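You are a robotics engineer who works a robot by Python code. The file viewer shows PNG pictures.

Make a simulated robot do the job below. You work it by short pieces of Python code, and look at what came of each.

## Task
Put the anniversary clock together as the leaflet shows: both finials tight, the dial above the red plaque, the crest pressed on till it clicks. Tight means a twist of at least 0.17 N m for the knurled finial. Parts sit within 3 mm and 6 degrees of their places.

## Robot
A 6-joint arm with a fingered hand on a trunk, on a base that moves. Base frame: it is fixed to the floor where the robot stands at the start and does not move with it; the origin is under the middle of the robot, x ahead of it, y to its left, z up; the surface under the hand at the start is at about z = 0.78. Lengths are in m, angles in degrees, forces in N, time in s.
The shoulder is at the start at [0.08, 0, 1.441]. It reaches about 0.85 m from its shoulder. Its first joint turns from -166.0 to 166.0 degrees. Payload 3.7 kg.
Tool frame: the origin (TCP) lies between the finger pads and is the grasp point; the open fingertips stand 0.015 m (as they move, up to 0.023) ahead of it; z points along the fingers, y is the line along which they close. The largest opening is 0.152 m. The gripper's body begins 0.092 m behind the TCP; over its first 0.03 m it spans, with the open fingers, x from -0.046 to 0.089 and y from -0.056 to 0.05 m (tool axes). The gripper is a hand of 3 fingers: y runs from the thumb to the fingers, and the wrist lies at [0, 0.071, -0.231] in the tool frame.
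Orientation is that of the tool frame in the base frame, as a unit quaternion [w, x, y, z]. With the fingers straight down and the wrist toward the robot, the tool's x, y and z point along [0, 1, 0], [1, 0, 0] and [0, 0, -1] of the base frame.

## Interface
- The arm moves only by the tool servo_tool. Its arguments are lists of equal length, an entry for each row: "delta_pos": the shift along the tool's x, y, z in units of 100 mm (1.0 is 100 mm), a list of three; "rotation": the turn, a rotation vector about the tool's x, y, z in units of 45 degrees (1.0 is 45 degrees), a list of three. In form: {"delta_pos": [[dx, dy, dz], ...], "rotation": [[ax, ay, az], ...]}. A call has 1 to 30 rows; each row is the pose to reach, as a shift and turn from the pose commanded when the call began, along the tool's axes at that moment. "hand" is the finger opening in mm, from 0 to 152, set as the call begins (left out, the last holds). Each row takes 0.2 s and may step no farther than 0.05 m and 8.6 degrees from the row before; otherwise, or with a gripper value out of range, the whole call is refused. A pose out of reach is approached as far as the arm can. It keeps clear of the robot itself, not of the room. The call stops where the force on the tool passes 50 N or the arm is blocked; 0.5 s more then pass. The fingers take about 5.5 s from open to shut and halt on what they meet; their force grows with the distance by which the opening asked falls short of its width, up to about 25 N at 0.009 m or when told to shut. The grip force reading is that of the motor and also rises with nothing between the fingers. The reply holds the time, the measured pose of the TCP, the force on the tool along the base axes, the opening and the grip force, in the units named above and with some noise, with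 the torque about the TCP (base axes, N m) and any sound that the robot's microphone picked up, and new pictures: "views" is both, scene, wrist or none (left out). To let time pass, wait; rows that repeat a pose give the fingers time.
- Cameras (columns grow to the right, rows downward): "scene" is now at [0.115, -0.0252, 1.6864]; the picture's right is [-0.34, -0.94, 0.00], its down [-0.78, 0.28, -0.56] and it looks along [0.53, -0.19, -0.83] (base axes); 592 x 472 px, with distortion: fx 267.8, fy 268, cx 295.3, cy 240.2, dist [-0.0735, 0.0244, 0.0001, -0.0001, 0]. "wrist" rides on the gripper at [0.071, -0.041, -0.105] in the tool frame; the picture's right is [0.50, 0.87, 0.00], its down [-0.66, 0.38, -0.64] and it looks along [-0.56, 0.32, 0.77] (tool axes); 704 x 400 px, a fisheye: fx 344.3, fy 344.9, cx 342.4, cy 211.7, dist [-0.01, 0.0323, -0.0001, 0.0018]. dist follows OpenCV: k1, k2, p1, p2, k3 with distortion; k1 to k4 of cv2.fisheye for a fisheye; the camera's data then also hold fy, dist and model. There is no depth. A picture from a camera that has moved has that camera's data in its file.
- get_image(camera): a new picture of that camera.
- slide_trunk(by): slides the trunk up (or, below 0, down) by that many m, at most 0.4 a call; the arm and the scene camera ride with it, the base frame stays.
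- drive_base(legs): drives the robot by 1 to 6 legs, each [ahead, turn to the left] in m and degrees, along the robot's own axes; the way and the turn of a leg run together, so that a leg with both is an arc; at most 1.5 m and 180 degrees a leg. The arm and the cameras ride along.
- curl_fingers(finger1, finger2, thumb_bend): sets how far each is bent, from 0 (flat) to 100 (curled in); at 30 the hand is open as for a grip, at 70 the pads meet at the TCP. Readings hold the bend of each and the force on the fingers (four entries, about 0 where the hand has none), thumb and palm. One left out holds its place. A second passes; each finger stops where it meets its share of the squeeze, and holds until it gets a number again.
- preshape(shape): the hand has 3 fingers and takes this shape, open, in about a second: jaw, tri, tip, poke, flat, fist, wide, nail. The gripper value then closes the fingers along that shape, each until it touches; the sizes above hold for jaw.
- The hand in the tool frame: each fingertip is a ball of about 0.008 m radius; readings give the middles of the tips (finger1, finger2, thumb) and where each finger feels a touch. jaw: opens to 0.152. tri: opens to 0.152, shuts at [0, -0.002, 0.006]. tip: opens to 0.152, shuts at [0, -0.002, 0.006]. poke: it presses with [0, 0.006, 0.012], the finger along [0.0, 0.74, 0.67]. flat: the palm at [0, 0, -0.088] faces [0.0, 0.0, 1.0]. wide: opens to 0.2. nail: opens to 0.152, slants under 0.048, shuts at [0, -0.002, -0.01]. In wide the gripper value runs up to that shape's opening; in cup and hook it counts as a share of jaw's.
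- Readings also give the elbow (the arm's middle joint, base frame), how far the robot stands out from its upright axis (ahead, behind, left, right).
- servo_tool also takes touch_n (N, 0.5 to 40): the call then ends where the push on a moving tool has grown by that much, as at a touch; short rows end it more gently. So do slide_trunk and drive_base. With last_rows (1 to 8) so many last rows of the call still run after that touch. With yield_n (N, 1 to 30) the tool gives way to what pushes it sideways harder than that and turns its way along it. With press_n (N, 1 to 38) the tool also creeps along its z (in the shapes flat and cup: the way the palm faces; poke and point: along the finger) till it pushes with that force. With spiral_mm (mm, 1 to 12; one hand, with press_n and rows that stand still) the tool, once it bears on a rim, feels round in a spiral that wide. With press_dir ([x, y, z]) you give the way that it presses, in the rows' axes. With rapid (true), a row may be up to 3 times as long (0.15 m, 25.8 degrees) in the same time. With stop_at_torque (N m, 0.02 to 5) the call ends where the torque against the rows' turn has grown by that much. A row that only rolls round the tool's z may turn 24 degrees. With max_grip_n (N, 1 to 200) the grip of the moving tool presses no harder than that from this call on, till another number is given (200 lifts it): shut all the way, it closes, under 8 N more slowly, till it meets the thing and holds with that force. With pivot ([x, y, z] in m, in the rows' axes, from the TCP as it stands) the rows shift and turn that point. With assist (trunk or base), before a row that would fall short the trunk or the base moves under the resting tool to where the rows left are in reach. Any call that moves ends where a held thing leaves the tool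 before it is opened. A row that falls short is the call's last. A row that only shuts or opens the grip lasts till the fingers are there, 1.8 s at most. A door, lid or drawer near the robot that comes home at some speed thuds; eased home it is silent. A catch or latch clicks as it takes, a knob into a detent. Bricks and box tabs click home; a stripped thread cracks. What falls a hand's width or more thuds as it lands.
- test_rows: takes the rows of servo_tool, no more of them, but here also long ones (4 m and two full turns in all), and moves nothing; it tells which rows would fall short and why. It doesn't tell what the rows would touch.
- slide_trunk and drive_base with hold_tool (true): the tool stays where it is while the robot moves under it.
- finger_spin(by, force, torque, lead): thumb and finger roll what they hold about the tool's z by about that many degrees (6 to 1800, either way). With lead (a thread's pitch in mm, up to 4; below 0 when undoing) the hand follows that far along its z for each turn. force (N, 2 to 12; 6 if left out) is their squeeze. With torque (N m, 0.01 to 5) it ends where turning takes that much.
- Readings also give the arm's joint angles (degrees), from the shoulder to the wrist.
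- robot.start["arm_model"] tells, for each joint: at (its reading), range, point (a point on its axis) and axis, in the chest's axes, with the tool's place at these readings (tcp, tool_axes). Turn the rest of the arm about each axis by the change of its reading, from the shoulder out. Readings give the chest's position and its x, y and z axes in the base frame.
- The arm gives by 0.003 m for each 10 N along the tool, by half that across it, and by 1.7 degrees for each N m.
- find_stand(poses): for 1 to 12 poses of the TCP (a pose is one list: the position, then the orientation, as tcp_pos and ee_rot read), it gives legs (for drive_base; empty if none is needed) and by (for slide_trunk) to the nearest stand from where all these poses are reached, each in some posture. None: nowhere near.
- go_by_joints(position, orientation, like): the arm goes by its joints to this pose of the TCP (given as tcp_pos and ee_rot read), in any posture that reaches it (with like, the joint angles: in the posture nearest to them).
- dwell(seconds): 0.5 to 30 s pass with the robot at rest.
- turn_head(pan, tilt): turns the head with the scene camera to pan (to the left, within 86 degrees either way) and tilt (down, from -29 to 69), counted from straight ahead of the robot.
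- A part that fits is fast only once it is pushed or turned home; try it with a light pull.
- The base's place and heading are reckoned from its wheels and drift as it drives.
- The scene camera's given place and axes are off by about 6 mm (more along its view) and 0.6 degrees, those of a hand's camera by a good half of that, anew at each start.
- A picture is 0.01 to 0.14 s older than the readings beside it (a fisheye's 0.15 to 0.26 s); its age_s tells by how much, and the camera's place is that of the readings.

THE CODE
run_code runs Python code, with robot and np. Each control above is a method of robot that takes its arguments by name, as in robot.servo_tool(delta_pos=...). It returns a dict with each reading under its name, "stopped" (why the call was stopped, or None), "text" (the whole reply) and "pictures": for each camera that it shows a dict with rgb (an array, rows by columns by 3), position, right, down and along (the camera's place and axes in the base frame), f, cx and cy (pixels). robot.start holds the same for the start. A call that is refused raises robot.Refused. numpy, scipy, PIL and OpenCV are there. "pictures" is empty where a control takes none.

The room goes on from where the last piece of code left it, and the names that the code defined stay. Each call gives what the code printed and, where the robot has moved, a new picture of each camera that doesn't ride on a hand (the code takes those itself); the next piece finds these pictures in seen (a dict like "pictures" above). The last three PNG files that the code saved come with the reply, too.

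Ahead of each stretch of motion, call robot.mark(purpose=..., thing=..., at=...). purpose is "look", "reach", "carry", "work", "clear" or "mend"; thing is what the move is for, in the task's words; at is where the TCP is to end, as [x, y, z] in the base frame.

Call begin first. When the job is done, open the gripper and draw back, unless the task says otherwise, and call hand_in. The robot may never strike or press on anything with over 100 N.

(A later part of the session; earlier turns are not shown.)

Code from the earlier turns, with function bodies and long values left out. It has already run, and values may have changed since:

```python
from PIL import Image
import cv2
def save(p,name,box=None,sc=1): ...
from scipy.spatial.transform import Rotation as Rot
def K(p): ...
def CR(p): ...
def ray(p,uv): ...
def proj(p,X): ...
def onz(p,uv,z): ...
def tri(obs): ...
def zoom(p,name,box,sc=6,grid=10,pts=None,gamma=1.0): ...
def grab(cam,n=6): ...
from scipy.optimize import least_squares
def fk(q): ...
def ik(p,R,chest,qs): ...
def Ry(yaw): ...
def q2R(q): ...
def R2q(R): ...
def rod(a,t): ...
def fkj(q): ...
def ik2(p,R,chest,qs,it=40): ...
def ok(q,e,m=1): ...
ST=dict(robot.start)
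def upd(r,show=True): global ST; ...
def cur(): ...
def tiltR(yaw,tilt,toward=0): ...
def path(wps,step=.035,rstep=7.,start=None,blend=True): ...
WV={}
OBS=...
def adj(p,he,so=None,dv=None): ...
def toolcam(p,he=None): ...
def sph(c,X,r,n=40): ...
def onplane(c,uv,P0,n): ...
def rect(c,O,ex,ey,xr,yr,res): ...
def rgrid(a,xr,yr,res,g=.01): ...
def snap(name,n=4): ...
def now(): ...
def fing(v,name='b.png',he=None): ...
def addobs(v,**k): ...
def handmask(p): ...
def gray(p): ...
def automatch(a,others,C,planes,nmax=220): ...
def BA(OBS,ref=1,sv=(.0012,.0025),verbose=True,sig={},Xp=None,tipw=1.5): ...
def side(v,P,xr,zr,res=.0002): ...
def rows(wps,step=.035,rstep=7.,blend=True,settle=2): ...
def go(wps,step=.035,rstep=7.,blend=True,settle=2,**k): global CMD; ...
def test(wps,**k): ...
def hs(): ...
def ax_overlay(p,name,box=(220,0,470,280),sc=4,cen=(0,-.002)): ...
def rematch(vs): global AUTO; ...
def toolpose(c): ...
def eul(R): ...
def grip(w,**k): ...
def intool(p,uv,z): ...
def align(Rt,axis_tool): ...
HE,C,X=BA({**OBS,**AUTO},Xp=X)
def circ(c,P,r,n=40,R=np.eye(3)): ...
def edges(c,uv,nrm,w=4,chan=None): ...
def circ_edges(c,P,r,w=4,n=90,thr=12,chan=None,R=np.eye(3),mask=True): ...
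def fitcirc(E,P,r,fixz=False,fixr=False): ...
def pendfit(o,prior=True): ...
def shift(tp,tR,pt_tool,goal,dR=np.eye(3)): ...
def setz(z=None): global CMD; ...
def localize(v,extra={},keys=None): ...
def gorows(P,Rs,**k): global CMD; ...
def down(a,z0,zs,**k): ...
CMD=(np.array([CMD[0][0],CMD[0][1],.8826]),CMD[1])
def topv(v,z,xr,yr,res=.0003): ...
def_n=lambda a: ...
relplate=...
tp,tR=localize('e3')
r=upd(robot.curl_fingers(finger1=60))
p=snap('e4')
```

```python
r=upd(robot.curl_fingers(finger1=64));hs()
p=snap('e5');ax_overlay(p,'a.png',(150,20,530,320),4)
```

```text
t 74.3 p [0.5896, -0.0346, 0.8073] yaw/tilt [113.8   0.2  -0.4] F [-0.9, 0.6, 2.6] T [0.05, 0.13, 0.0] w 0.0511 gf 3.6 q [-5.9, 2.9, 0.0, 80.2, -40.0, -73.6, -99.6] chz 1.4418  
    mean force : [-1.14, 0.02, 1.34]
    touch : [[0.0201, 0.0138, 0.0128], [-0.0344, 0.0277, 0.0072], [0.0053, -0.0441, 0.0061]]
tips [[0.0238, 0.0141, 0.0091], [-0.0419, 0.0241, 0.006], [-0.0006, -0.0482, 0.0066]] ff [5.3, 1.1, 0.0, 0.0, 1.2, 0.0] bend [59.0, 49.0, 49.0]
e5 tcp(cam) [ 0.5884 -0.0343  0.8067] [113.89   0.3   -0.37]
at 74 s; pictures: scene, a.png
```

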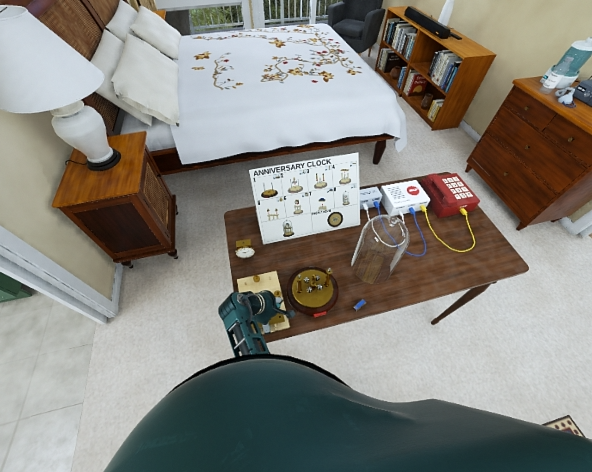

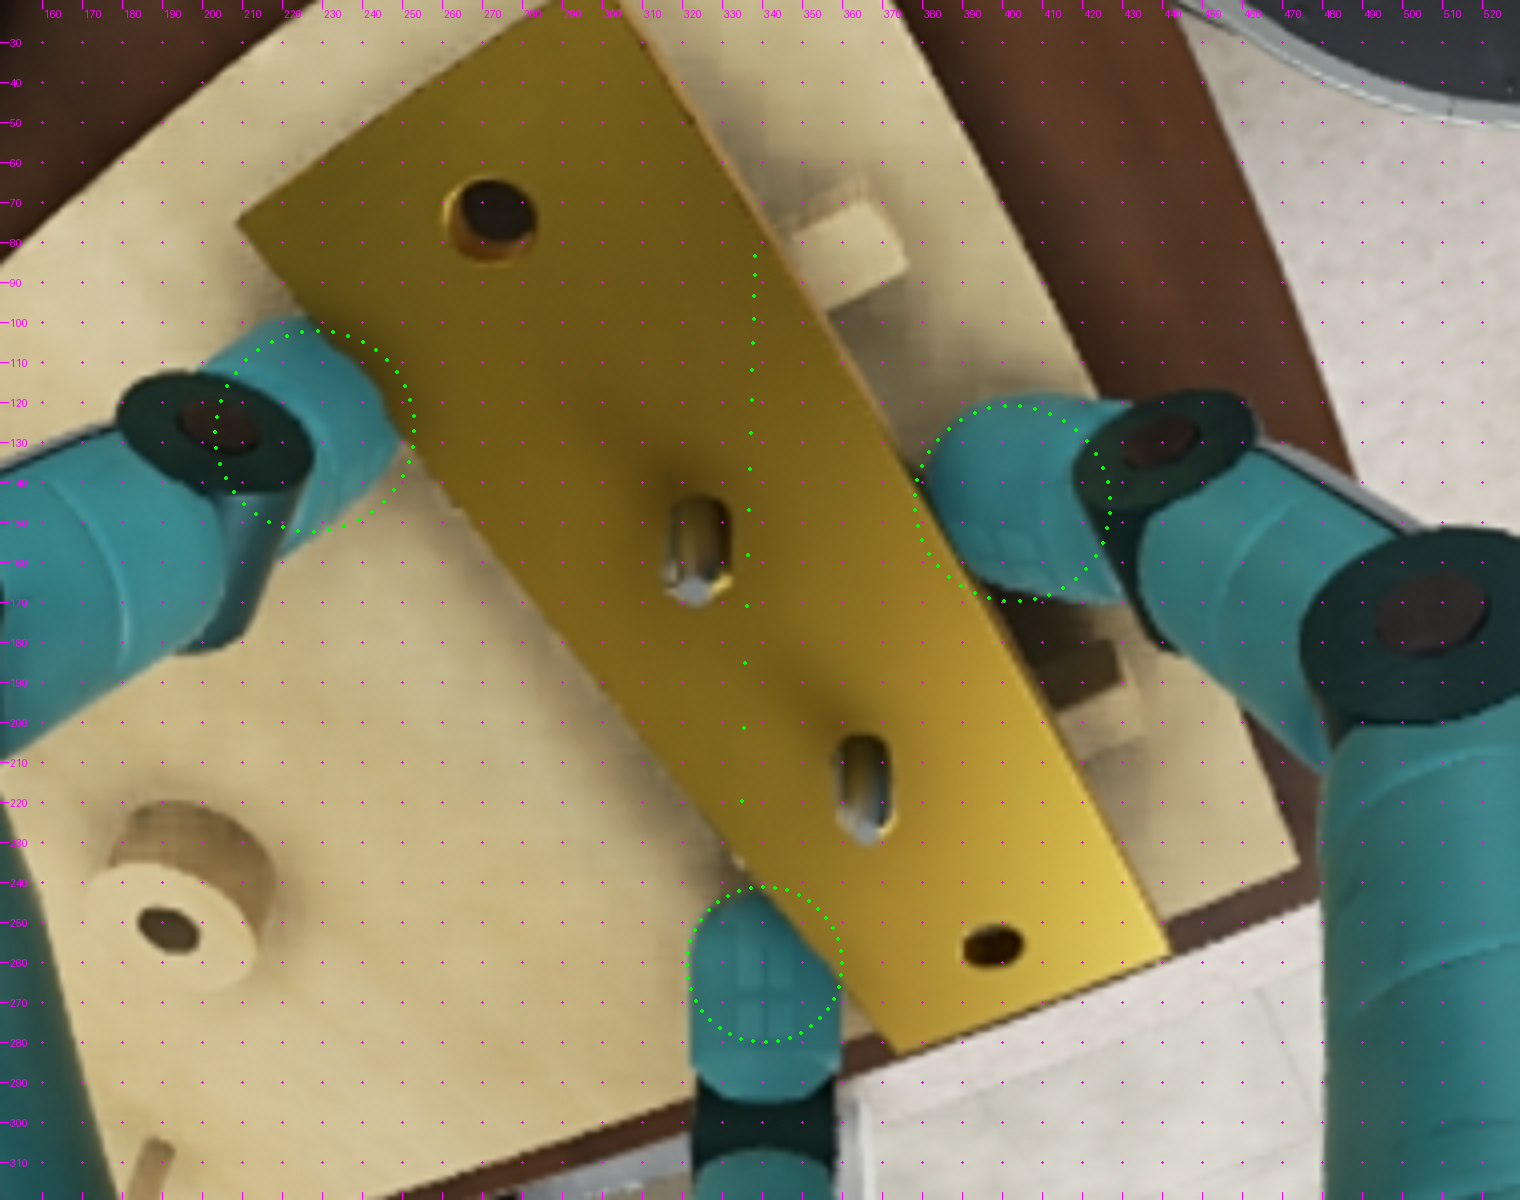

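```python
r=upd(robot.curl_fingers(finger1=67,finger2=52,thumb_bend=52));hs()
p=snap('e6');zoom(p,'b.png',(150,20,530,320),3)
robot.mark(purpose='carry',thing='plate',at=[.64,-.223,.92])
r=go([(CMD[0]+[0,0,.007],None)],step=.003,settle=3);hs()
p=snap('e7');zoom(p,'a.png',(150,20,530,320),4)
```

```text
t 75.2 p [0.591, -0.0365, 0.808] yaw/tilt [113.7  -0.1  -0.6] F [2.9, -2.9, 2.2] T [-0.06, -0.05, -0.03] w 0.0463 gf 8.8 q [-5.9, 3.0, 0.0, 80.3, -40.2, -73.4, -99.4] chz 1.4412  
    mean force : [0.05, -0.75, 3.13]
    touch : [[0.0204, 0.0122, 0.011], [-0.0329, 0.0237, 0.0079], [0.0036, -0.0376, 0.0078]]
tips [[0.0248, 0.0151, 0.0108], [-0.0377, 0.0223, 0.0065], [-0.0004, -0.0402, 0.0074]] ff [6.2, 4.0, 0.0, 0.0, 7.4, 0.0] bend [58.0, 51.0, 53.0]
e6 tcp(cam) [ 0.5901 -0.0354  0.8066] [113.62  -0.1   -0.41]
t 76.9 p [0.589, -0.0338, 0.8122] yaw/tilt [113.9   0.2  -0.4] F [0.0, 0.6, -1.0] T [-0.04, -0.02, -0.03] w 0.0516 gf 3.4 q [-6.1, 2.5, 0.0, 82.0, -39.9, -74.6, -100.3] chz 1.4409  
    mean force : [-0.03, -0.21, -1.45]
    touch : [[0.0181, 0.0108, 0.0089], [-0.0334, 0.0261, 0.006], [0.0051, -0.0457, 0.0091]]
    joints allow a turn about the tool's z of : [100.0, -50.0]
  cmd [ 0.5878 -0.0325  0.8125] read-cmd [ 1.2181 -1.2708 -0.3   ] cam-cmd [ 0.4389 -1.6262 -2.0638]
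tips [[0.0245, 0.0145, 0.0088], [-0.0394, 0.0228, 0.006], [-0.0001, -0.0479, 0.0057]] ff [3.5, 1.7, 0.1, 0.1, 2.4, 0.0] bend [59.0, 51.0, 49.0]
e7 tcp(cam) [ 0.5882 -0.0342  0.8104] [113.77   0.06  -0.53]
at 77 s; pictures: scene, b.png, a.png
```

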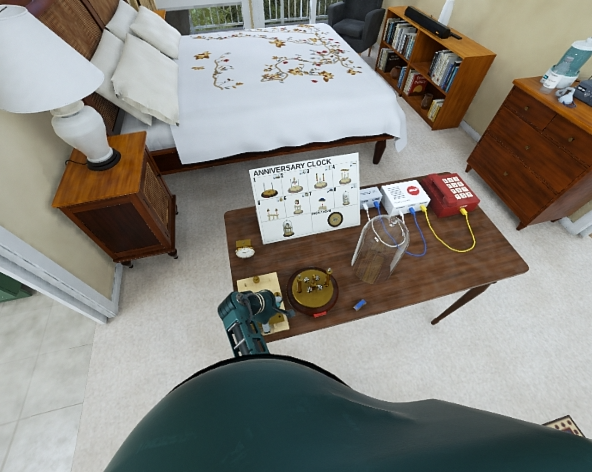

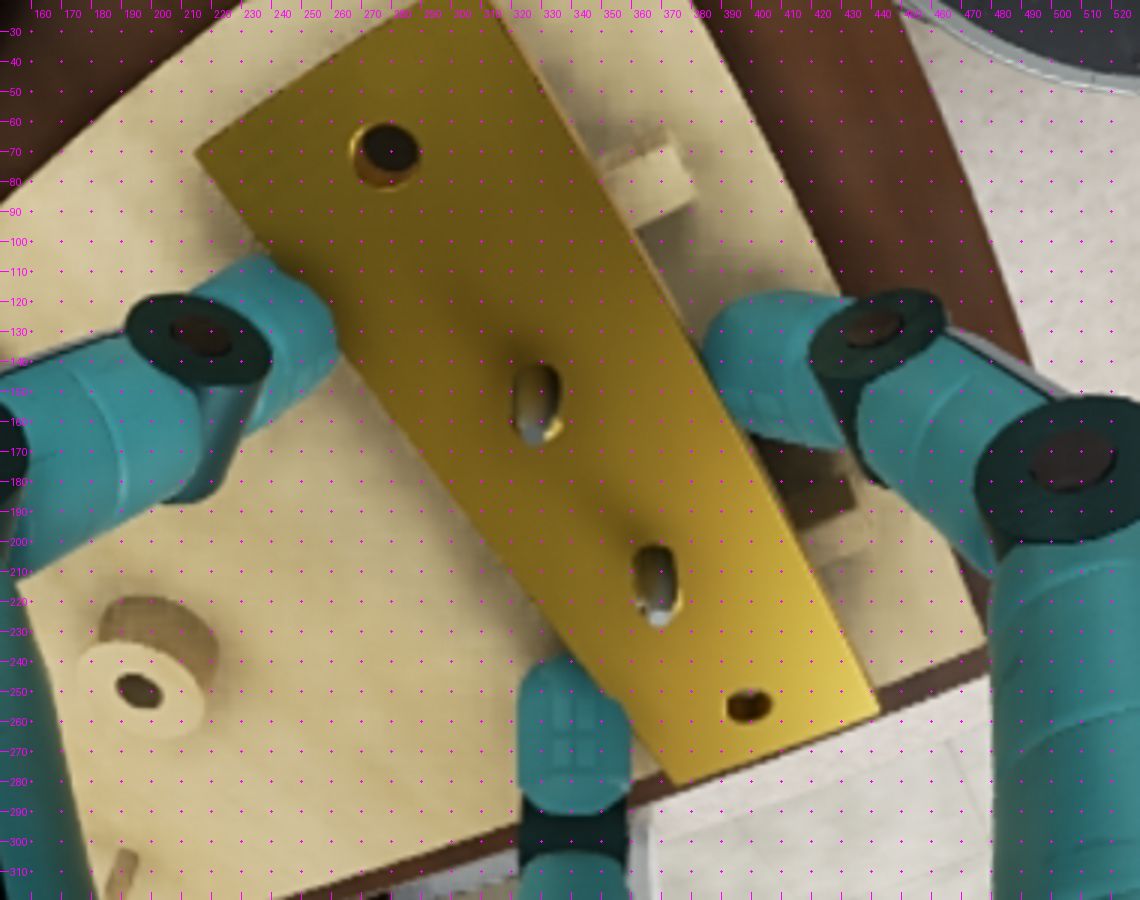

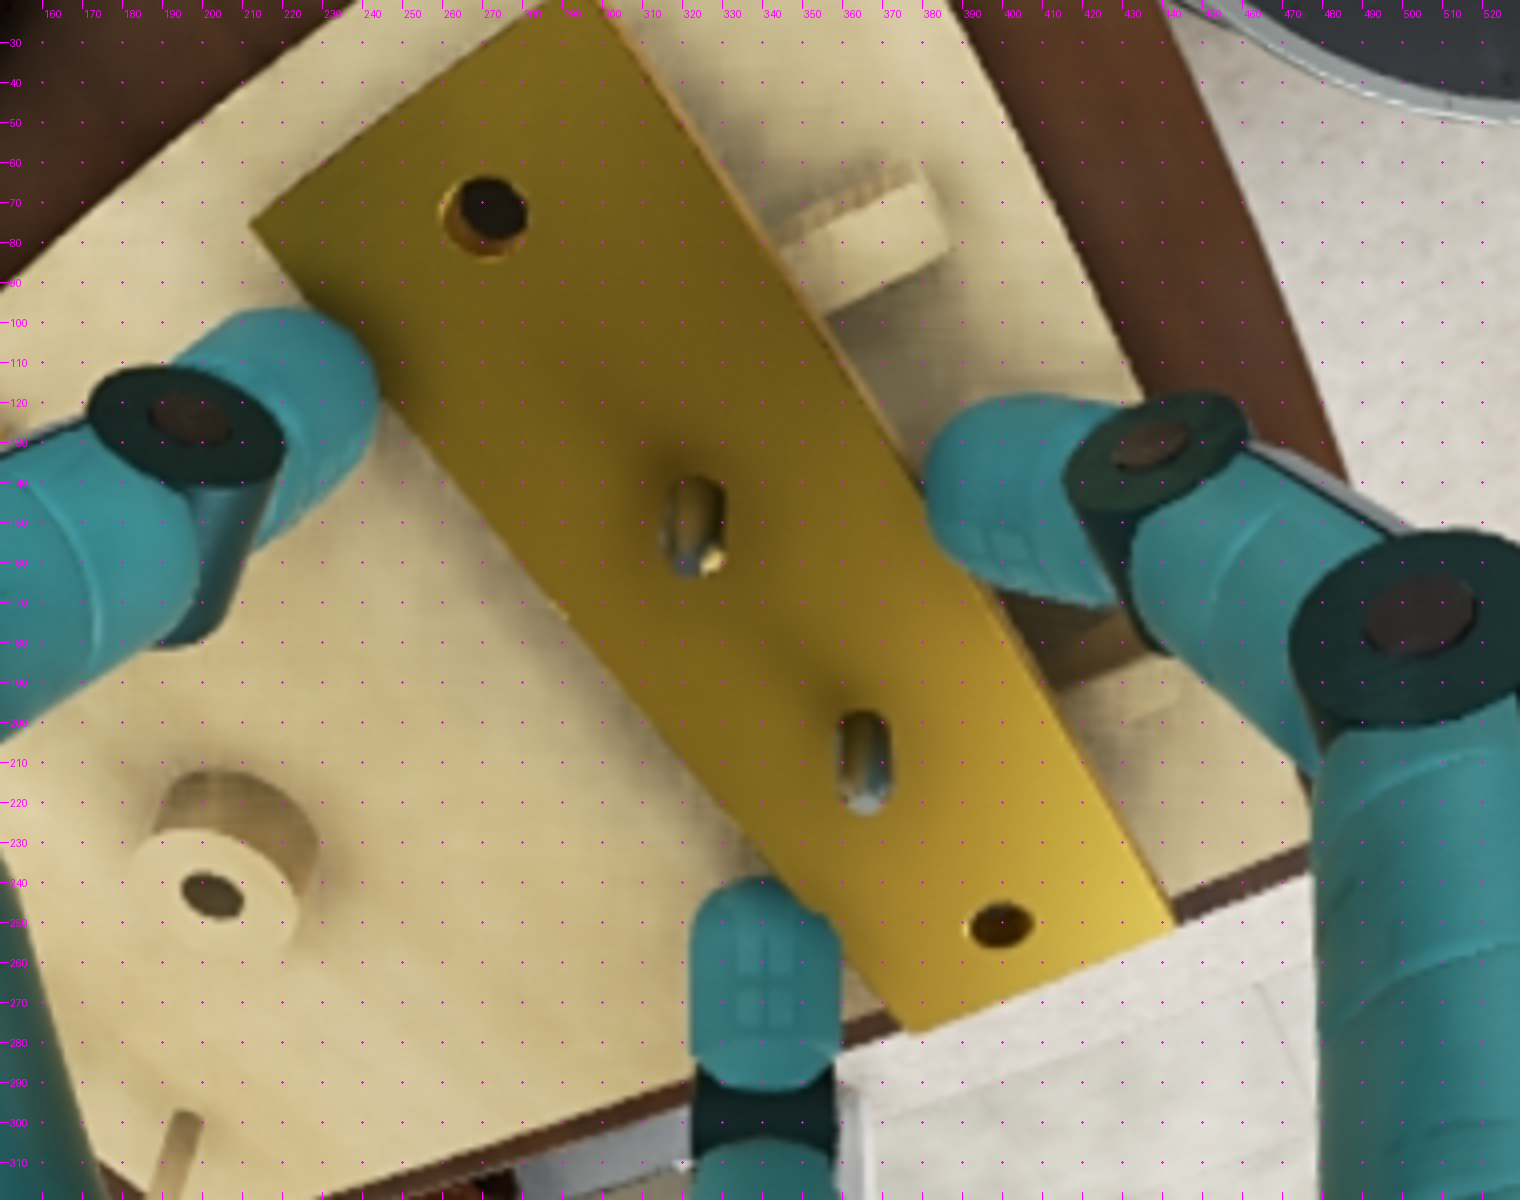

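```python
PM=dict(hR=(-.0502,0,0),hL=(.0502,0,0),cRF=(-.063,.019,0),cLN=(.063,-.019,0),cLF=(.063,.019,0),pinR=(-.0158,0,-.012),pinL=(.0158,0,-.012))
def pnp(M,o,x0,sig={}):
    tc=toolcam(WV['p1'])
    def f(x):
        R=Rot.from_rotvec(x[3:]).as_matrix();return np.concatenate([(proj(tc,x[:3]+R@np.array(M[k]))-o[k])/sig.get(k,1) for k in o])
    s=least_squares(f,x0,x_scale=1e-3);R=Rot.from_rotvec(s.x[3:]).as_matrix();print('res',np.round(s.fun,1),'t',s.x[:3]*1e3,'ZYX',Rot.from_matrix(R).as_euler('ZYX',degrees=True));return s.x[:3],R
x0=np.r_[0,0,.005,0,0,np.radians(120)]
pnp(PM,{k:OBS[k]['e1'] for k in PM},x0)
t5,R5=pnp(PM,dict(hR=(272,74.7),hL=(397.3,255.7),cRF=(208,74.5),cLN=(442.5,258),cLF=(374,283.7),pinR=(323,167),pinL=(366,227.3)),x0)
print((WV['e5']['tips']-t5)@R5*1e3)
t7,R7=pnp(PM,dict(hR=(270.2,73.8),hL=(399.3,250.7),cRF=(211,75.5),cLN=(444,250),cLF=(377.3,278.5),pinR=(321.3,159.7),pinL=(365.8,220.2)),x0)
print((WV['e7']['tips']-t7)@R7*1e3,(np.array(ST['touch'])-t7)@R7*1e3)
```

```text
res [ 0.3 -0.3  0.3  0.5 -0.2  0.4  0.   0.1 -0.3 -0.3  0.1  0.2 -0.2 -0.5] t [ 2.5214 -0.6125 29.4417] ZYX [120.0372   0.4335  -0.1394]
res [-0.1 -0.3  0.2  0.7  0.   0.3 -0.  -0.1 -0.2 -0.3  0.2  0.2 -0.1 -0.4] t [1.2473 1.8019 4.3803] ZYX [120.0887   0.5277   0.3018]
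[[ -0.7091 -25.6541   4.8485]
 [ 40.9082  26.1644   1.8587]
 [-42.3567  26.6756   1.6892]]
res [ 0.3 -0.3  0.  -0.5 -0.5  0.4  0.   1.  -0.   0.1  0.3  0.5 -0.2 -1.2] t [0.5628 1.8922 9.5128] ZYX [117.9925   2.1204  -0.2597]
[[ -0.0758 -27.0508  -0.8387]
 [ 37.323   25.4838  -2.0178]
 [-43.4849  23.9798  -5.3168]] [[ -0.3426 -19.6634  -0.715 ]
 [ 37.4207  18.6369  -2.0452]
 [-44.1084  18.3404  -1.963 ]]
at 77 s; pictures: none, as the robot has not moved
```

```python
tp,tR=localize('e7');c=C['e7']
print('plate',tp+tR@t7,relplate([tp+tR@(t7+R7@np.array(q)) for q in[(0,0,0),(-.031,.019,0),(.031,.019,0)]])*1e3)
print('rail now',relplate(onz(c,[(379.5,63.5),(387,81)],.7955))*1e3,'before',relplate(onz(C['e1'],[(360,47.5),(367,62)],.7955))*1e3)
print('holder now',onz(c,(202.5,243.3),.796),'before',onz(C['e1'],(200.7,217.6),.796))
Image.fromarray(np.hstack([topv(v,.7955,(.54,.63),(-.1,.04),.00025) for v in('c1','e1','e4','e7')])).save('a.png')
```

```text
e7 n 103 med 0.042 corr [-1.3041  1.7956  0.8031] sd [0.453  0.1621 0.3127] tcp [ 0.5868 -0.032   0.8114] [113.88   0.04  -0.37] tcp-cmd [-0.9442  0.5584 -1.0731]
plate [ 0.5856 -0.0305  0.8019] [[  0.3944   1.1137   0.9055]
 [-29.8467  21.2812   0.042 ]
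 [ 32.0794  18.9184   1.9313]]
rail now [[-32.0794 -31.6444  -5.5   ]
 [-24.6964 -30.9739  -5.5   ]] before [[-34.1409 -27.8402  -5.5   ]
 [-27.1778 -27.3515  -5.5   ]]
holder now [ 0.6744 -0.0379  0.796 ] before [ 0.6783 -0.0407  0.796 ]
Traceback (most recent call last):
  File "code46", line 6, in <module>
    Image.fromarray(np.hstack([topv(v,.7955,(.54,.63),(-.1,.04),.00025) for v in('c1','e1','e4','e7')])).save('a.png')
                               ~~~~^^^^^^^^^^^^^^^^^^^^^^^^^^^^^^^^^^^^
  File "code36", line 6, in topv
    c=C[v] if isinstance(v,str) else v
      ~^^^
KeyError: 'e4'
at 77 s; pictures: none, as the robot has not moved
```

```python
nn=def_n(-6.3);ss=def_n(83.7)
robot.mark(purpose='mend',thing='plate',at=[.599,-.032,.8045])
r=go([(CMD[0]+nn*.0045+[0,0,-.001],None)],step=.004,settle=1)
r=go([(CMD[0]+nn*.003,None)],hand=76,settle=3);hs()
p=snap('e8');zoom(p,'a.png',(150,20,530,320),4);tp,tR=localize('e8')
```

```text
t 77.7 p [0.5943, -0.0356, 0.813] yaw/tilt [113.9   0.2  -0.4] F [-0.6, 0.4, -0.4] T [-0.06, 0.03, 0.0] w 0.0509 gf 4.2 q [-6.0, 3.4, 0.0, 80.9, -40.0, -74.4, -100.2] chz 1.4409  
    touch : [[0.0188, 0.0108, 0.0094], [-0.0339, 0.0257, 0.0077], [0.0061, -0.0438, 0.0094]]
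    joints allow a turn about the tool's z of : [290.0, -50.0]
  cmd [ 0.5923 -0.033   0.8115] read-cmd [ 2.0453 -2.577   1.5   ] cam-cmd [ 0.1641 -0.0772  0.2316]
t 79.0 p [0.5959, -0.0347, 0.812] yaw/tilt [113.9   0.   -0.4] F [0.3, -0.1, 1.4] T [-0.02, -0.01, 0.02] w 0.079 gf 0.1 q [-5.9, 3.8, 0.0, 80.4, -39.8, -74.3, -100.3] chz 1.4409  
    mean force : [-0.5, 0.18, 0.09]
    joints allow a turn about the tool's z of : [290.0, -50.0]
  cmd [ 0.5952 -0.0334  0.8115] read-cmd [ 0.6634 -1.3478  0.5   ] cam-cmd [ 0.9781 -0.9368  1.367 ]
tips [[0.0373, 0.0207, 0.0062], [-0.0417, 0.0236, 0.0061], [0.0002, -0.0499, 0.0063]] ff [0.0, 0.0, 0.0, 0.0, 0.0, 0.1] bend [52.0, 49.0, 48.0]
e8 tcp(cam) [ 0.5962 -0.0343  0.8129] [113.71  -0.01  -0.47]
e8 n 90 med 0.045 corr [-0.096   1.7002 -2.1059] sd [0.4469 0.1665 0.2376] tcp [ 0.5957 -0.0321  0.8108] [113.9    0.1   -0.31] tcp-cmd [ 0.4781  1.212  -0.6559]
at 79 s; pictures: scene, a.png
```

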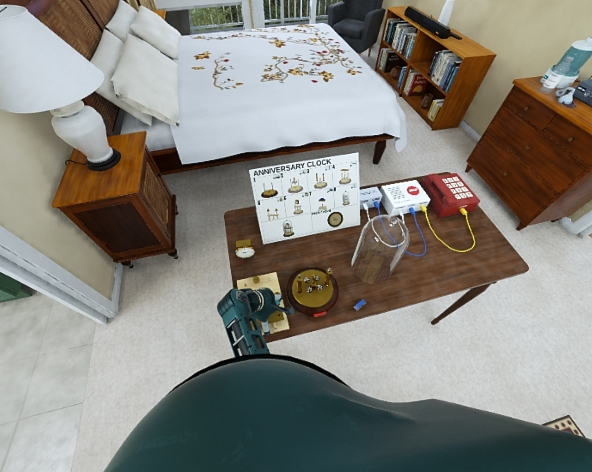

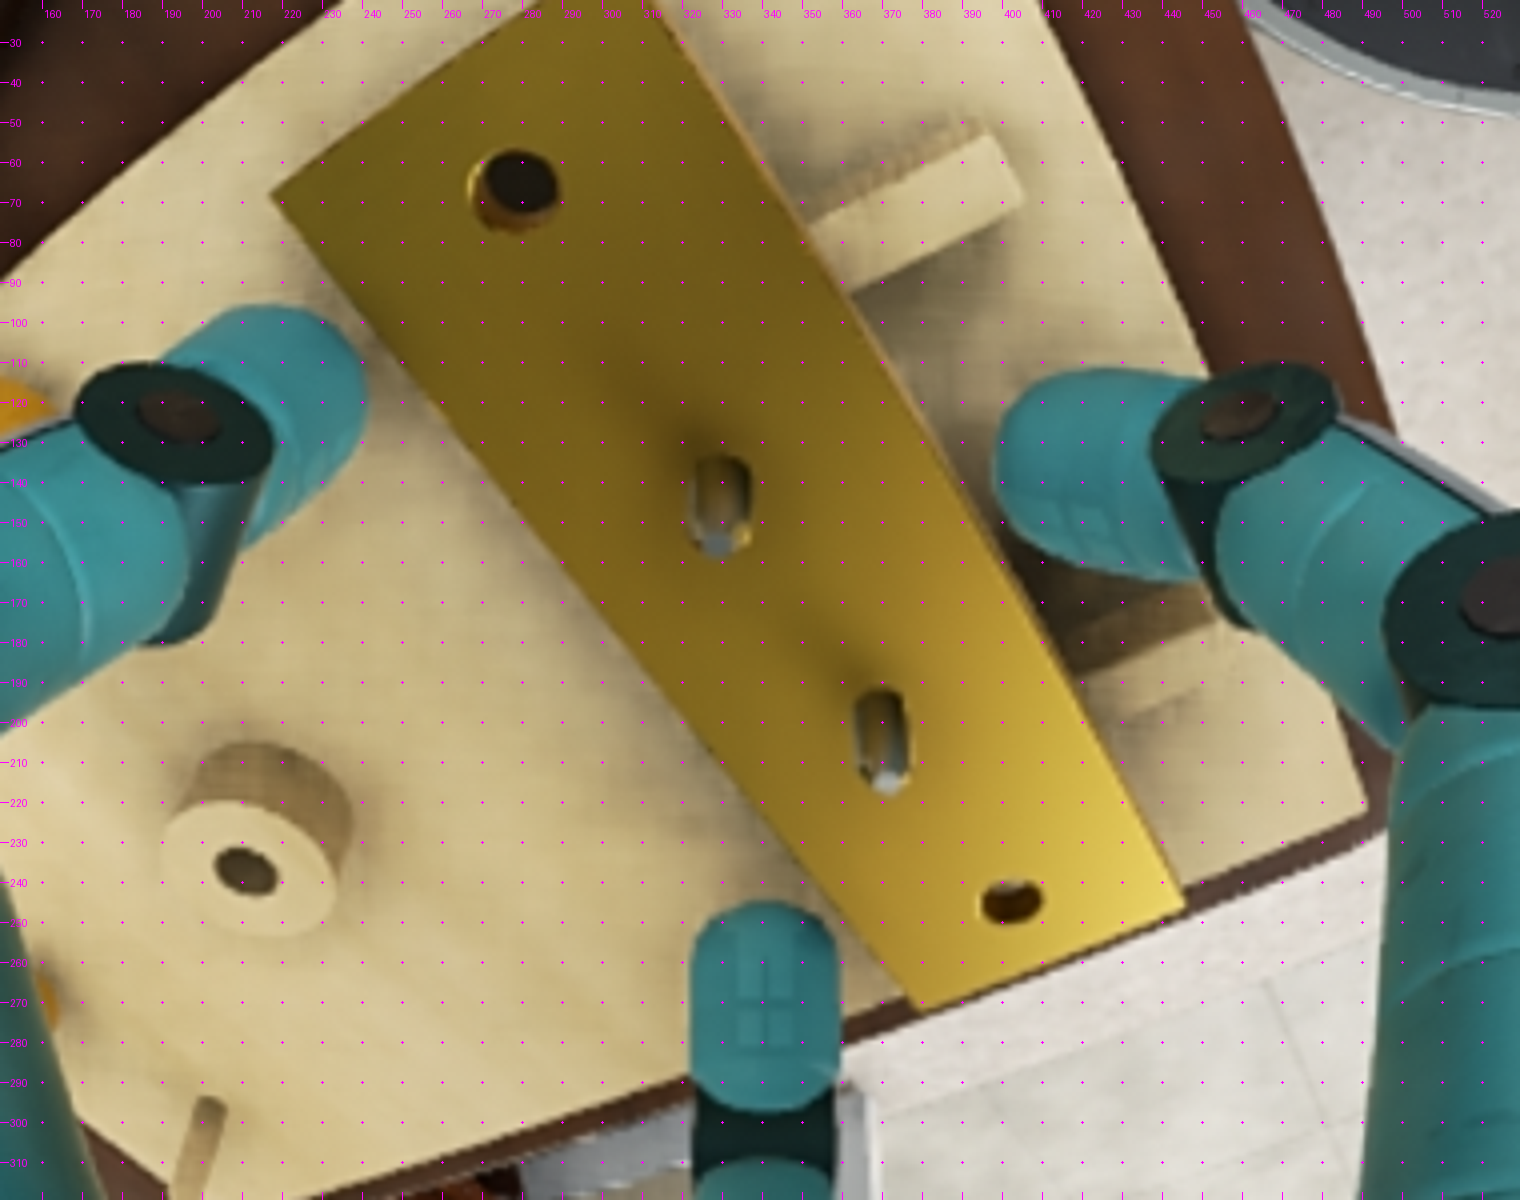

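```python
t8,R8=pnp(PM,dict(hR=(277.7,67.7),hL=(402,244.7),cRF=(216,68),cLN=(446.5,245.8),cLF=(380,273.3),pinR=(328.7,155.2),pinL=(371.2,214.8)),x0)
pc=tp+tR@t8;a=tR@R8[:,0];ang=np.degrees(np.arctan2(a[1],a[0]));print(pc,ang,relplate(onz(C['e8'],[(397,52.5),(405.5,69.5)],.7955))*1e3,relplate([pc])*1e3)
g=pc+def_n(ang-90)*.0092-ss*.0008;g[2]=.8048
r=go([(g,ang+30)],step=.005,hand=66,settle=1);hs()
r=grip(0,max_grip_n=14)
p=snap('e9');zoom(p,'a.png',(150,20,530,320),4)
```

```text
res [ 0.1 -0.6  0.4  0.3 -0.1  0.7  0.   0.2 -0.4 -0.3  0.2  0.2 -0.1 -0.5] t [ 3.4483  2.8411 10.1349] ZYX [118.9279   0.5847  -0.0792]
[ 0.5914 -0.031   0.8007] 84.97562409623329 [[-32.2471 -30.3291  -5.5   ]
 [-24.9814 -30.2491  -5.5   ]] [[ 0.5732  6.9729 -0.2899]]
t 80.3 p [0.6033, -0.0352, 0.806] yaw/tilt [114.6   0.   -0.4] F [-0.1, 0.9, 0.1] T [-0.01, -0.03, 0.02] w 0.0673 gf 0.0 q [-5.7, 5.0, 0.0, 77.6, -40.0, -72.4, -100.0] chz 1.4409  
    joints allow a turn about the tool's z of : [290.0, -50.0]
  cmd [ 0.6005 -0.0326  0.8048] read-cmd [ 2.8294 -2.6036  1.2   ] cam-cmd [ 0.6297 -1.2807  0.5019]
tips [[0.0373, 0.0207, 0.0062], [-0.0362, 0.0213, 0.0045], [0.0003, -0.0422, 0.0064]] ff [0.0, 0.0, 0.0, 0.1, 0.0, 0.0] bend [52.0, 52.0, 52.0]
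t 82.0 p [0.6031, -0.0353, 0.8058] yaw/tilt [114.6   0.   -0.4] F [0.3, -0.3, 0.5] T [-0.01, 0.01, 0.0] w 0.0434 gf 13.7 q [-5.7, 5.0, 0.0, 77.6, -40.0, -72.4, -100.0] chz 1.4409  
    mean force : [0.14, -0.09, -0.06]
    touch : [[0.0277, 0.0162, 0.0056], [-0.0146, 0.0143, 0.0045], [0.0054, -0.0202, 0.0044]]
    joints allow a turn about the tool's z of : [290.0, -50.0]
tips [[0.0336, 0.0195, 0.0064], [-0.0188, 0.0116, 0.0039], [-0.0003, -0.0229, 0.0043]] ff [16.3, 8.8, 0.0, 0.0, 8.0, 0.0] bend [55.0, 63.0, 61.0]
e9 tcp(cam) [ 0.6009 -0.034   0.8051] [114.62   0.34  -0.38]
at 82 s; pictures: scene, a.png
```

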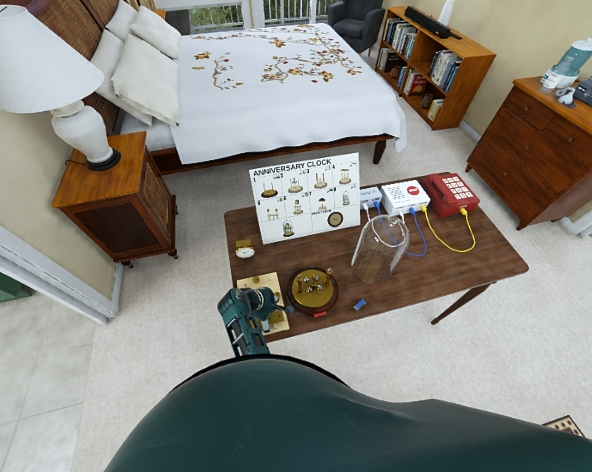

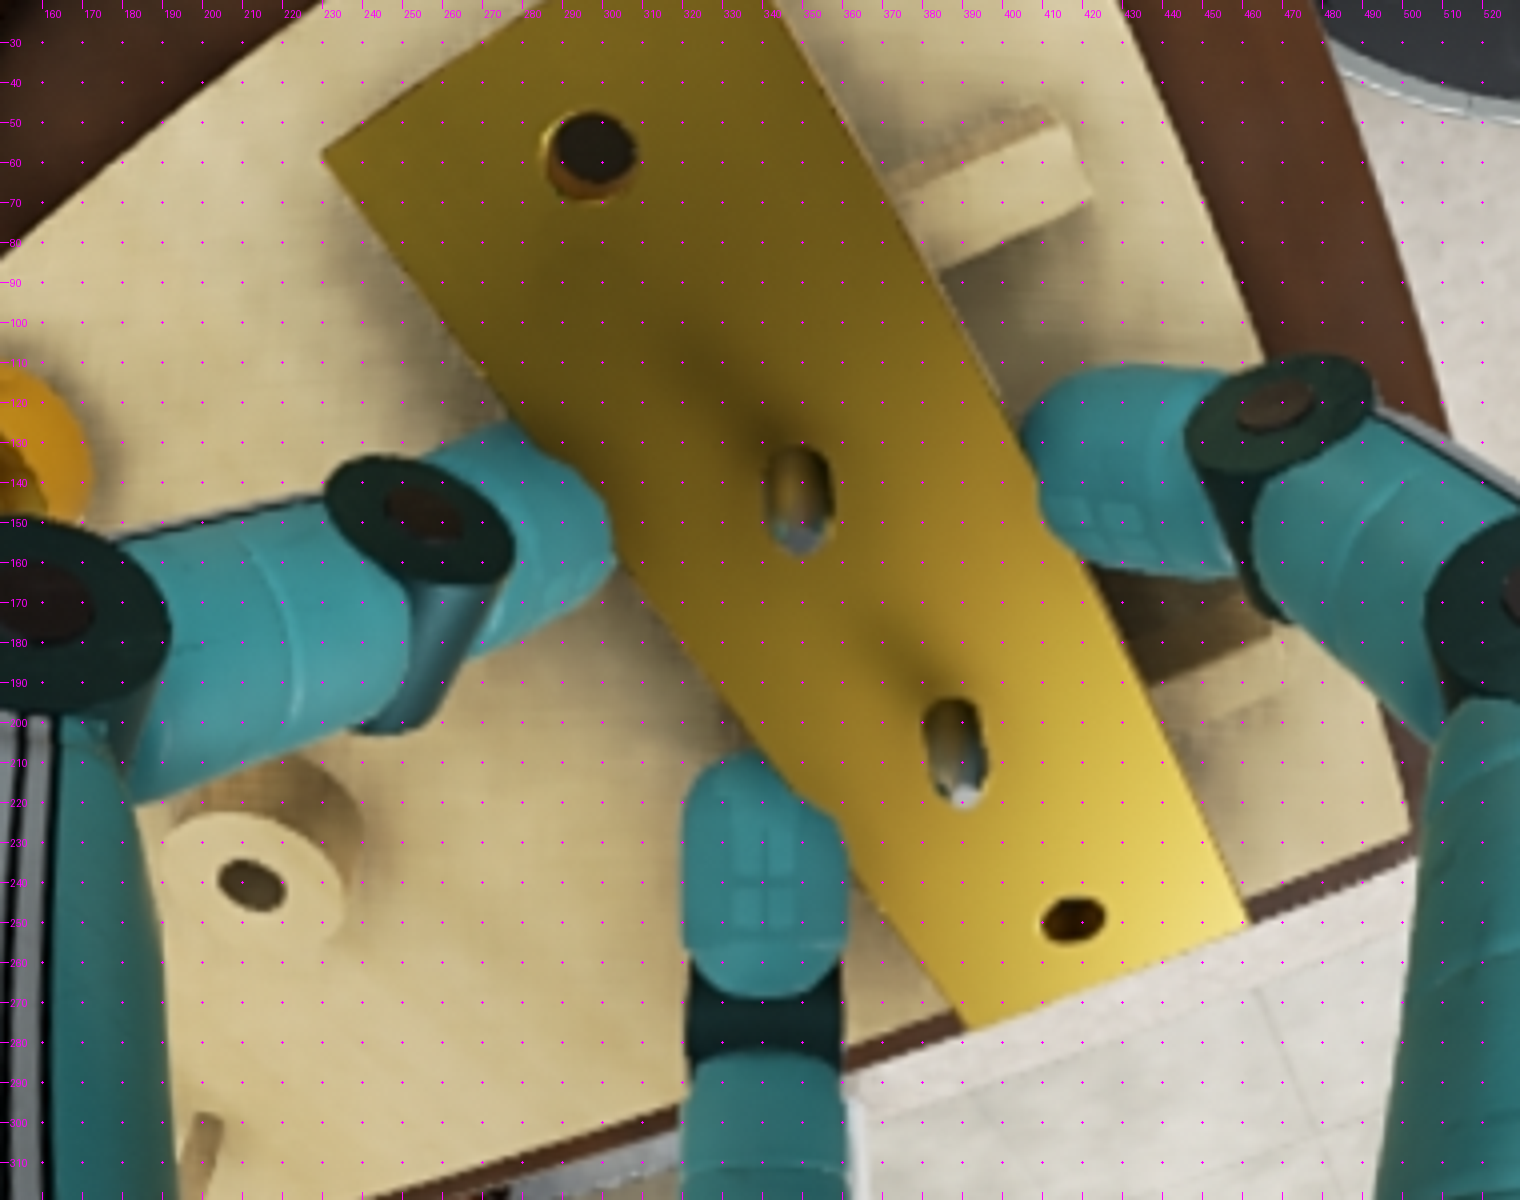

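```python
o9=dict(hR=(296.2,58.7),hL=(417.2,249.3),cRF=(229.3,57),cLN=(462.7,249.5),cLF=(392.3,277.5),pinR=(349.5,154.5),pinL=(390.3,218.5))
t9,R9=pnp(PM,o9,x0);print((p['tips']-t9)@R9*1e3)
robot.mark(purpose='carry',thing='plate',at=[.65,-.224,.917])
r=go([(CMD[0]+[0,0,.025],None)],step=.01,settle=1);hs()
p=snap('e10');zoom(p,'a.png',(150,20,530,320),4)
def track(a,b,uv,h=8,s=8):
    ga=np.asarray(a['rgb']).astype(np.float32);gb=np.asarray(b['rgb']).astype(np.float32);x,y=int(round(uv[0])),int(round(uv[1]))
    N=cv2.matchTemplate(gb[y-h-s:y+h+s+1,x-h-s:x+h+s+1],ga[y-h:y+h+1,x-h:x+h+1],cv2.TM_CCOEFF_NORMED);j,i=np.unravel_index(N.argmax(),N.shape);j=min(max(j,1),2*s-1);i=min(max(i,1),2*s-1)
    dx=.5*(N[j,i-1]-N[j,i+1])/(N[j,i-1]-2*N[j,i]+N[j,i+1]);dy=.5*(N[j-1,i]-N[j+1,i])/(N[j-1,i]-2*N[j,i]+N[j+1,i])
    return np.array(uv)+[i-s+dx,j-s+dy],N[j,i]
for k in o9:
    u,n=track(WV['e9'],p,o9[k],14 if k[0]=='h' else 9);print(k,u-o9[k],n)
```

```text
res [ 0.6 -0.6  0.5 -0.2 -0.6  0.9 -0.3  1.  -0.2 -0.2  0.2  0.1 -0.2 -0.9] t [10.639   6.6901  3.2929] ZYX [120.082    0.2067   0.2357]
[[ -0.4356 -26.2761   3.2136]
 [ 19.0022  23.0155   0.581 ]
 [-20.125   24.301    0.8345]]
t 83.3 p [0.6021, -0.0334, 0.8318] yaw/tilt [115.1   0.   -0.5] F [-0.6, -0.3, -2.3] T [-0.01, -0.03, -0.01] w 0.043 gf 13.7 q [-5.7, 3.9, 0.0, 84.4, -39.0, -76.4, -103.9] chz 1.4409  
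    touch : [[0.0292, 0.0171, 0.0061], [-0.0124, 0.0134, 0.0027], [0.0055, -0.018, 0.0033]]
    joints allow a turn about the tool's z of : [80.0, -50.0]
  cmd [ 0.6005 -0.0326  0.8298] read-cmd [ 1.6294 -0.8036  2.    ] cam-cmd [ 2.2182  0.2049 -0.2247]
tips [[0.0336, 0.0195, 0.0064], [-0.0175, 0.0098, 0.0033], [0.0003, -0.0208, 0.0038]] ff [15.8, 8.4, 0.0, 0.1, 7.2, 0.1] bend [54.0, 65.0, 61.0]
e10 tcp(cam) [ 0.6027 -0.0324  0.8296] [114.99  -0.1   -0.35]
hR [-0.8829 -6.2885] 0.0041719764
hL [ 4.1904 -0.2208] 0.9094915
cRF [ 3.2215 -1.9971] 0.9857535
cLN [-7.25    0.4133] 0.38786983
cLF [22.9871 -1.5611] 0.63556963
pinR [ 5.9338 -2.7713] 0.8455202
pinL [ 5.7212 -2.5384] 0.94053096
at 83 s; pictures: scene, a.png
```

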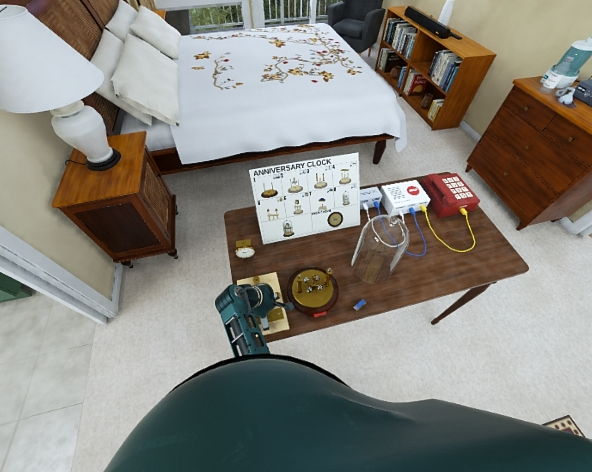

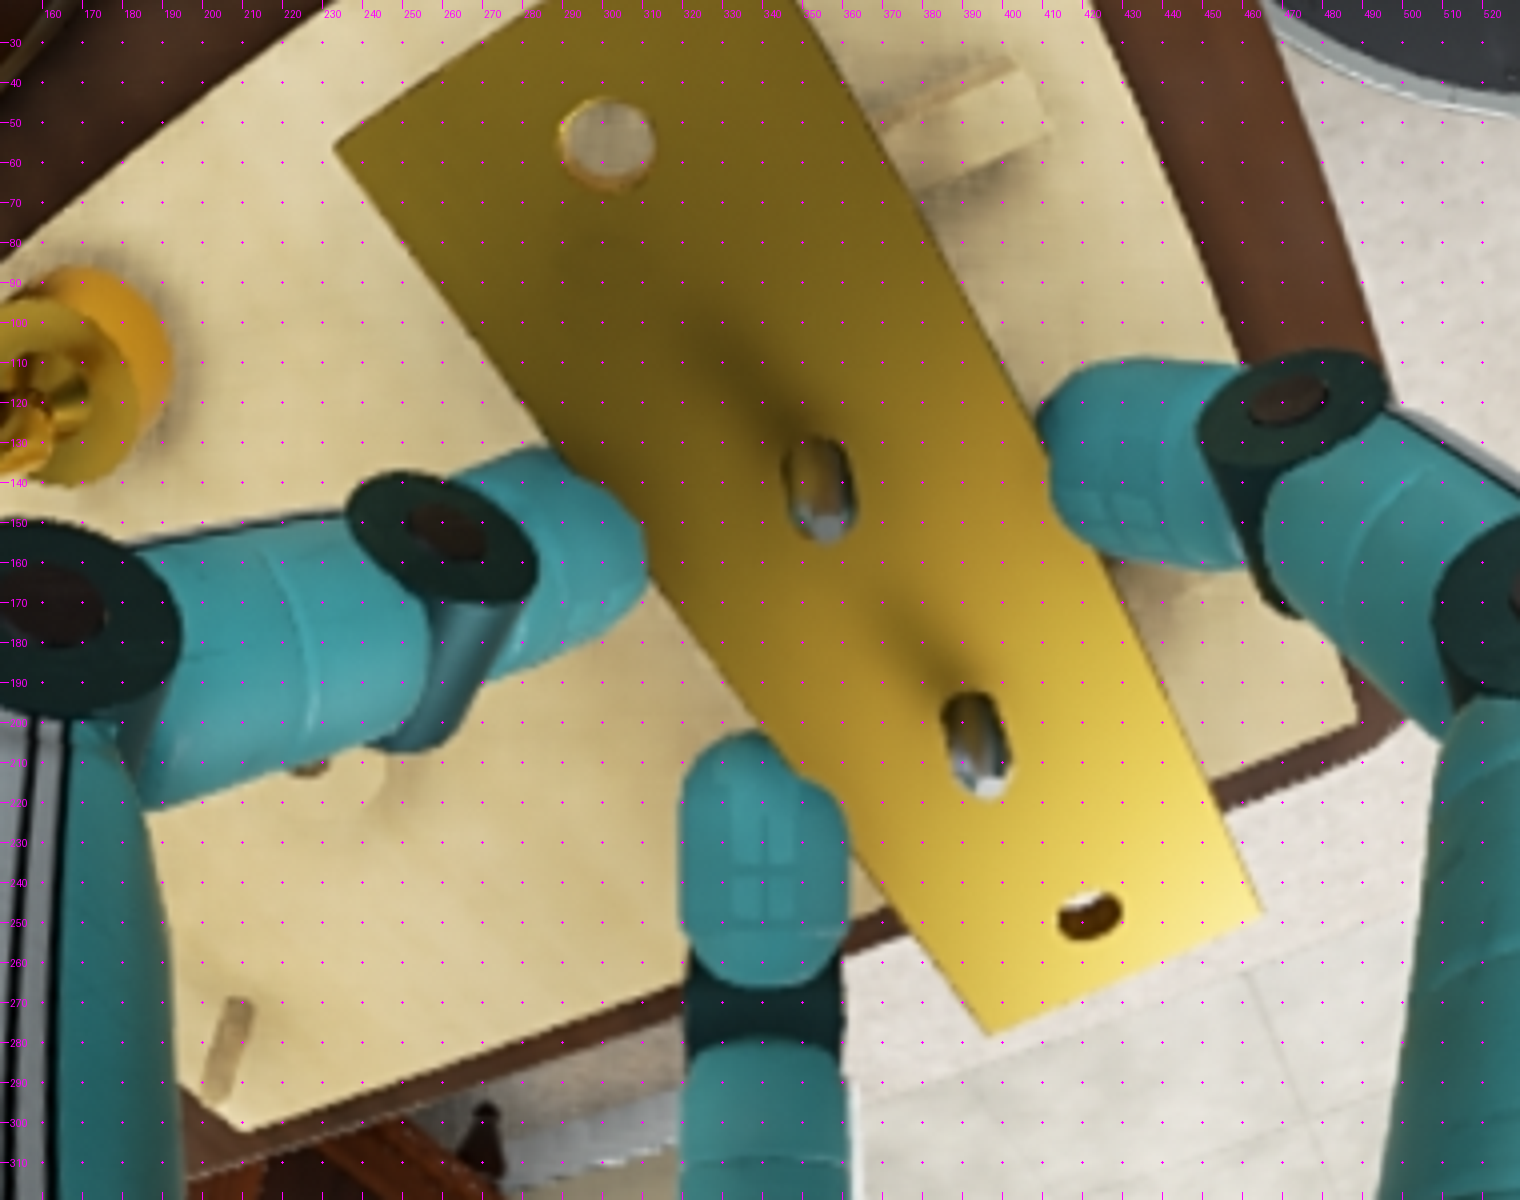

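```python
o10=dict(hR=(301,55.3),hL=(421.7,248.3),cRF=(232.3,55.8),cLN=(466,247.5),cLF=(396.7,278.3),pinR=(355.5,151.7),pinL=(396.2,216))
t10,R10=pnp(PM,o10,x0);print((p['tips']-t10)@R10*1e3)
r=upd(robot.dwell(seconds=1.0));hs()
p=snap('e11');zoom(p,'a.png',(150,20,530,320),4)
for k in o10:
    u,n=track(WV['e10'],p,o10[k],14 if k[0]=='h' else 9);print(k,u-o10[k],n)
```

```text
res [ 0.1  0.2  0.2 -0.2 -0.4  0.2  0.1  0.7 -0.4 -0.2  0.4 -0.1 -0.1 -0.5] t [12.2393  7.6416  3.1314] ZYX [119.8356   0.5023  -2.5032]
[[ -0.3693 -24.5485   2.1954]
 [ 16.6659  24.6864   1.3942]
 [-18.7371  24.4615   1.5742]]
t 84.3 p [0.602, -0.0335, 0.8316] yaw/tilt [115.1   0.   -0.5] F [-0.4, -0.2, -2.3] T [0.0, -0.03, 0.04] w 0.043 gf 14.7 q [-5.7, 3.9, 0.0, 84.4, -39.0, -76.4, -103.9] chz 1.4409  
    mean force : [-0.14, 0.23, -2.22]
    touch : [[0.0288, 0.0175, 0.006], [-0.0125, 0.0129, 0.0027], [0.0054, -0.0178, 0.0042]]
tips [[0.0336, 0.0195, 0.0064], [-0.0175, 0.0098, 0.0033], [0.0003, -0.0208, 0.0038]] ff [15.9, 8.4, 0.0, 0.0, 7.3, 0.0] bend [54.0, 65.0, 61.0]
e11 tcp(cam) [ 0.6026 -0.0324  0.8294] [114.99  -0.07  -0.37]
hR [0.0069 0.0031] 0.998572
hL [ 0.0135 -0.0024] 0.99988484
cRF [ 0.0363 -0.0216] 0.9998469
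cLN [-0.0307 -0.0111] 0.99861556
cLF [ 0.0136 -0.0025] 0.9994383
pinR [ 0.0577 -0.0235] 0.9983317
pinL [ 0.0197 -0.011 ] 0.9995662
at 84 s; pictures: scene, a.png
```

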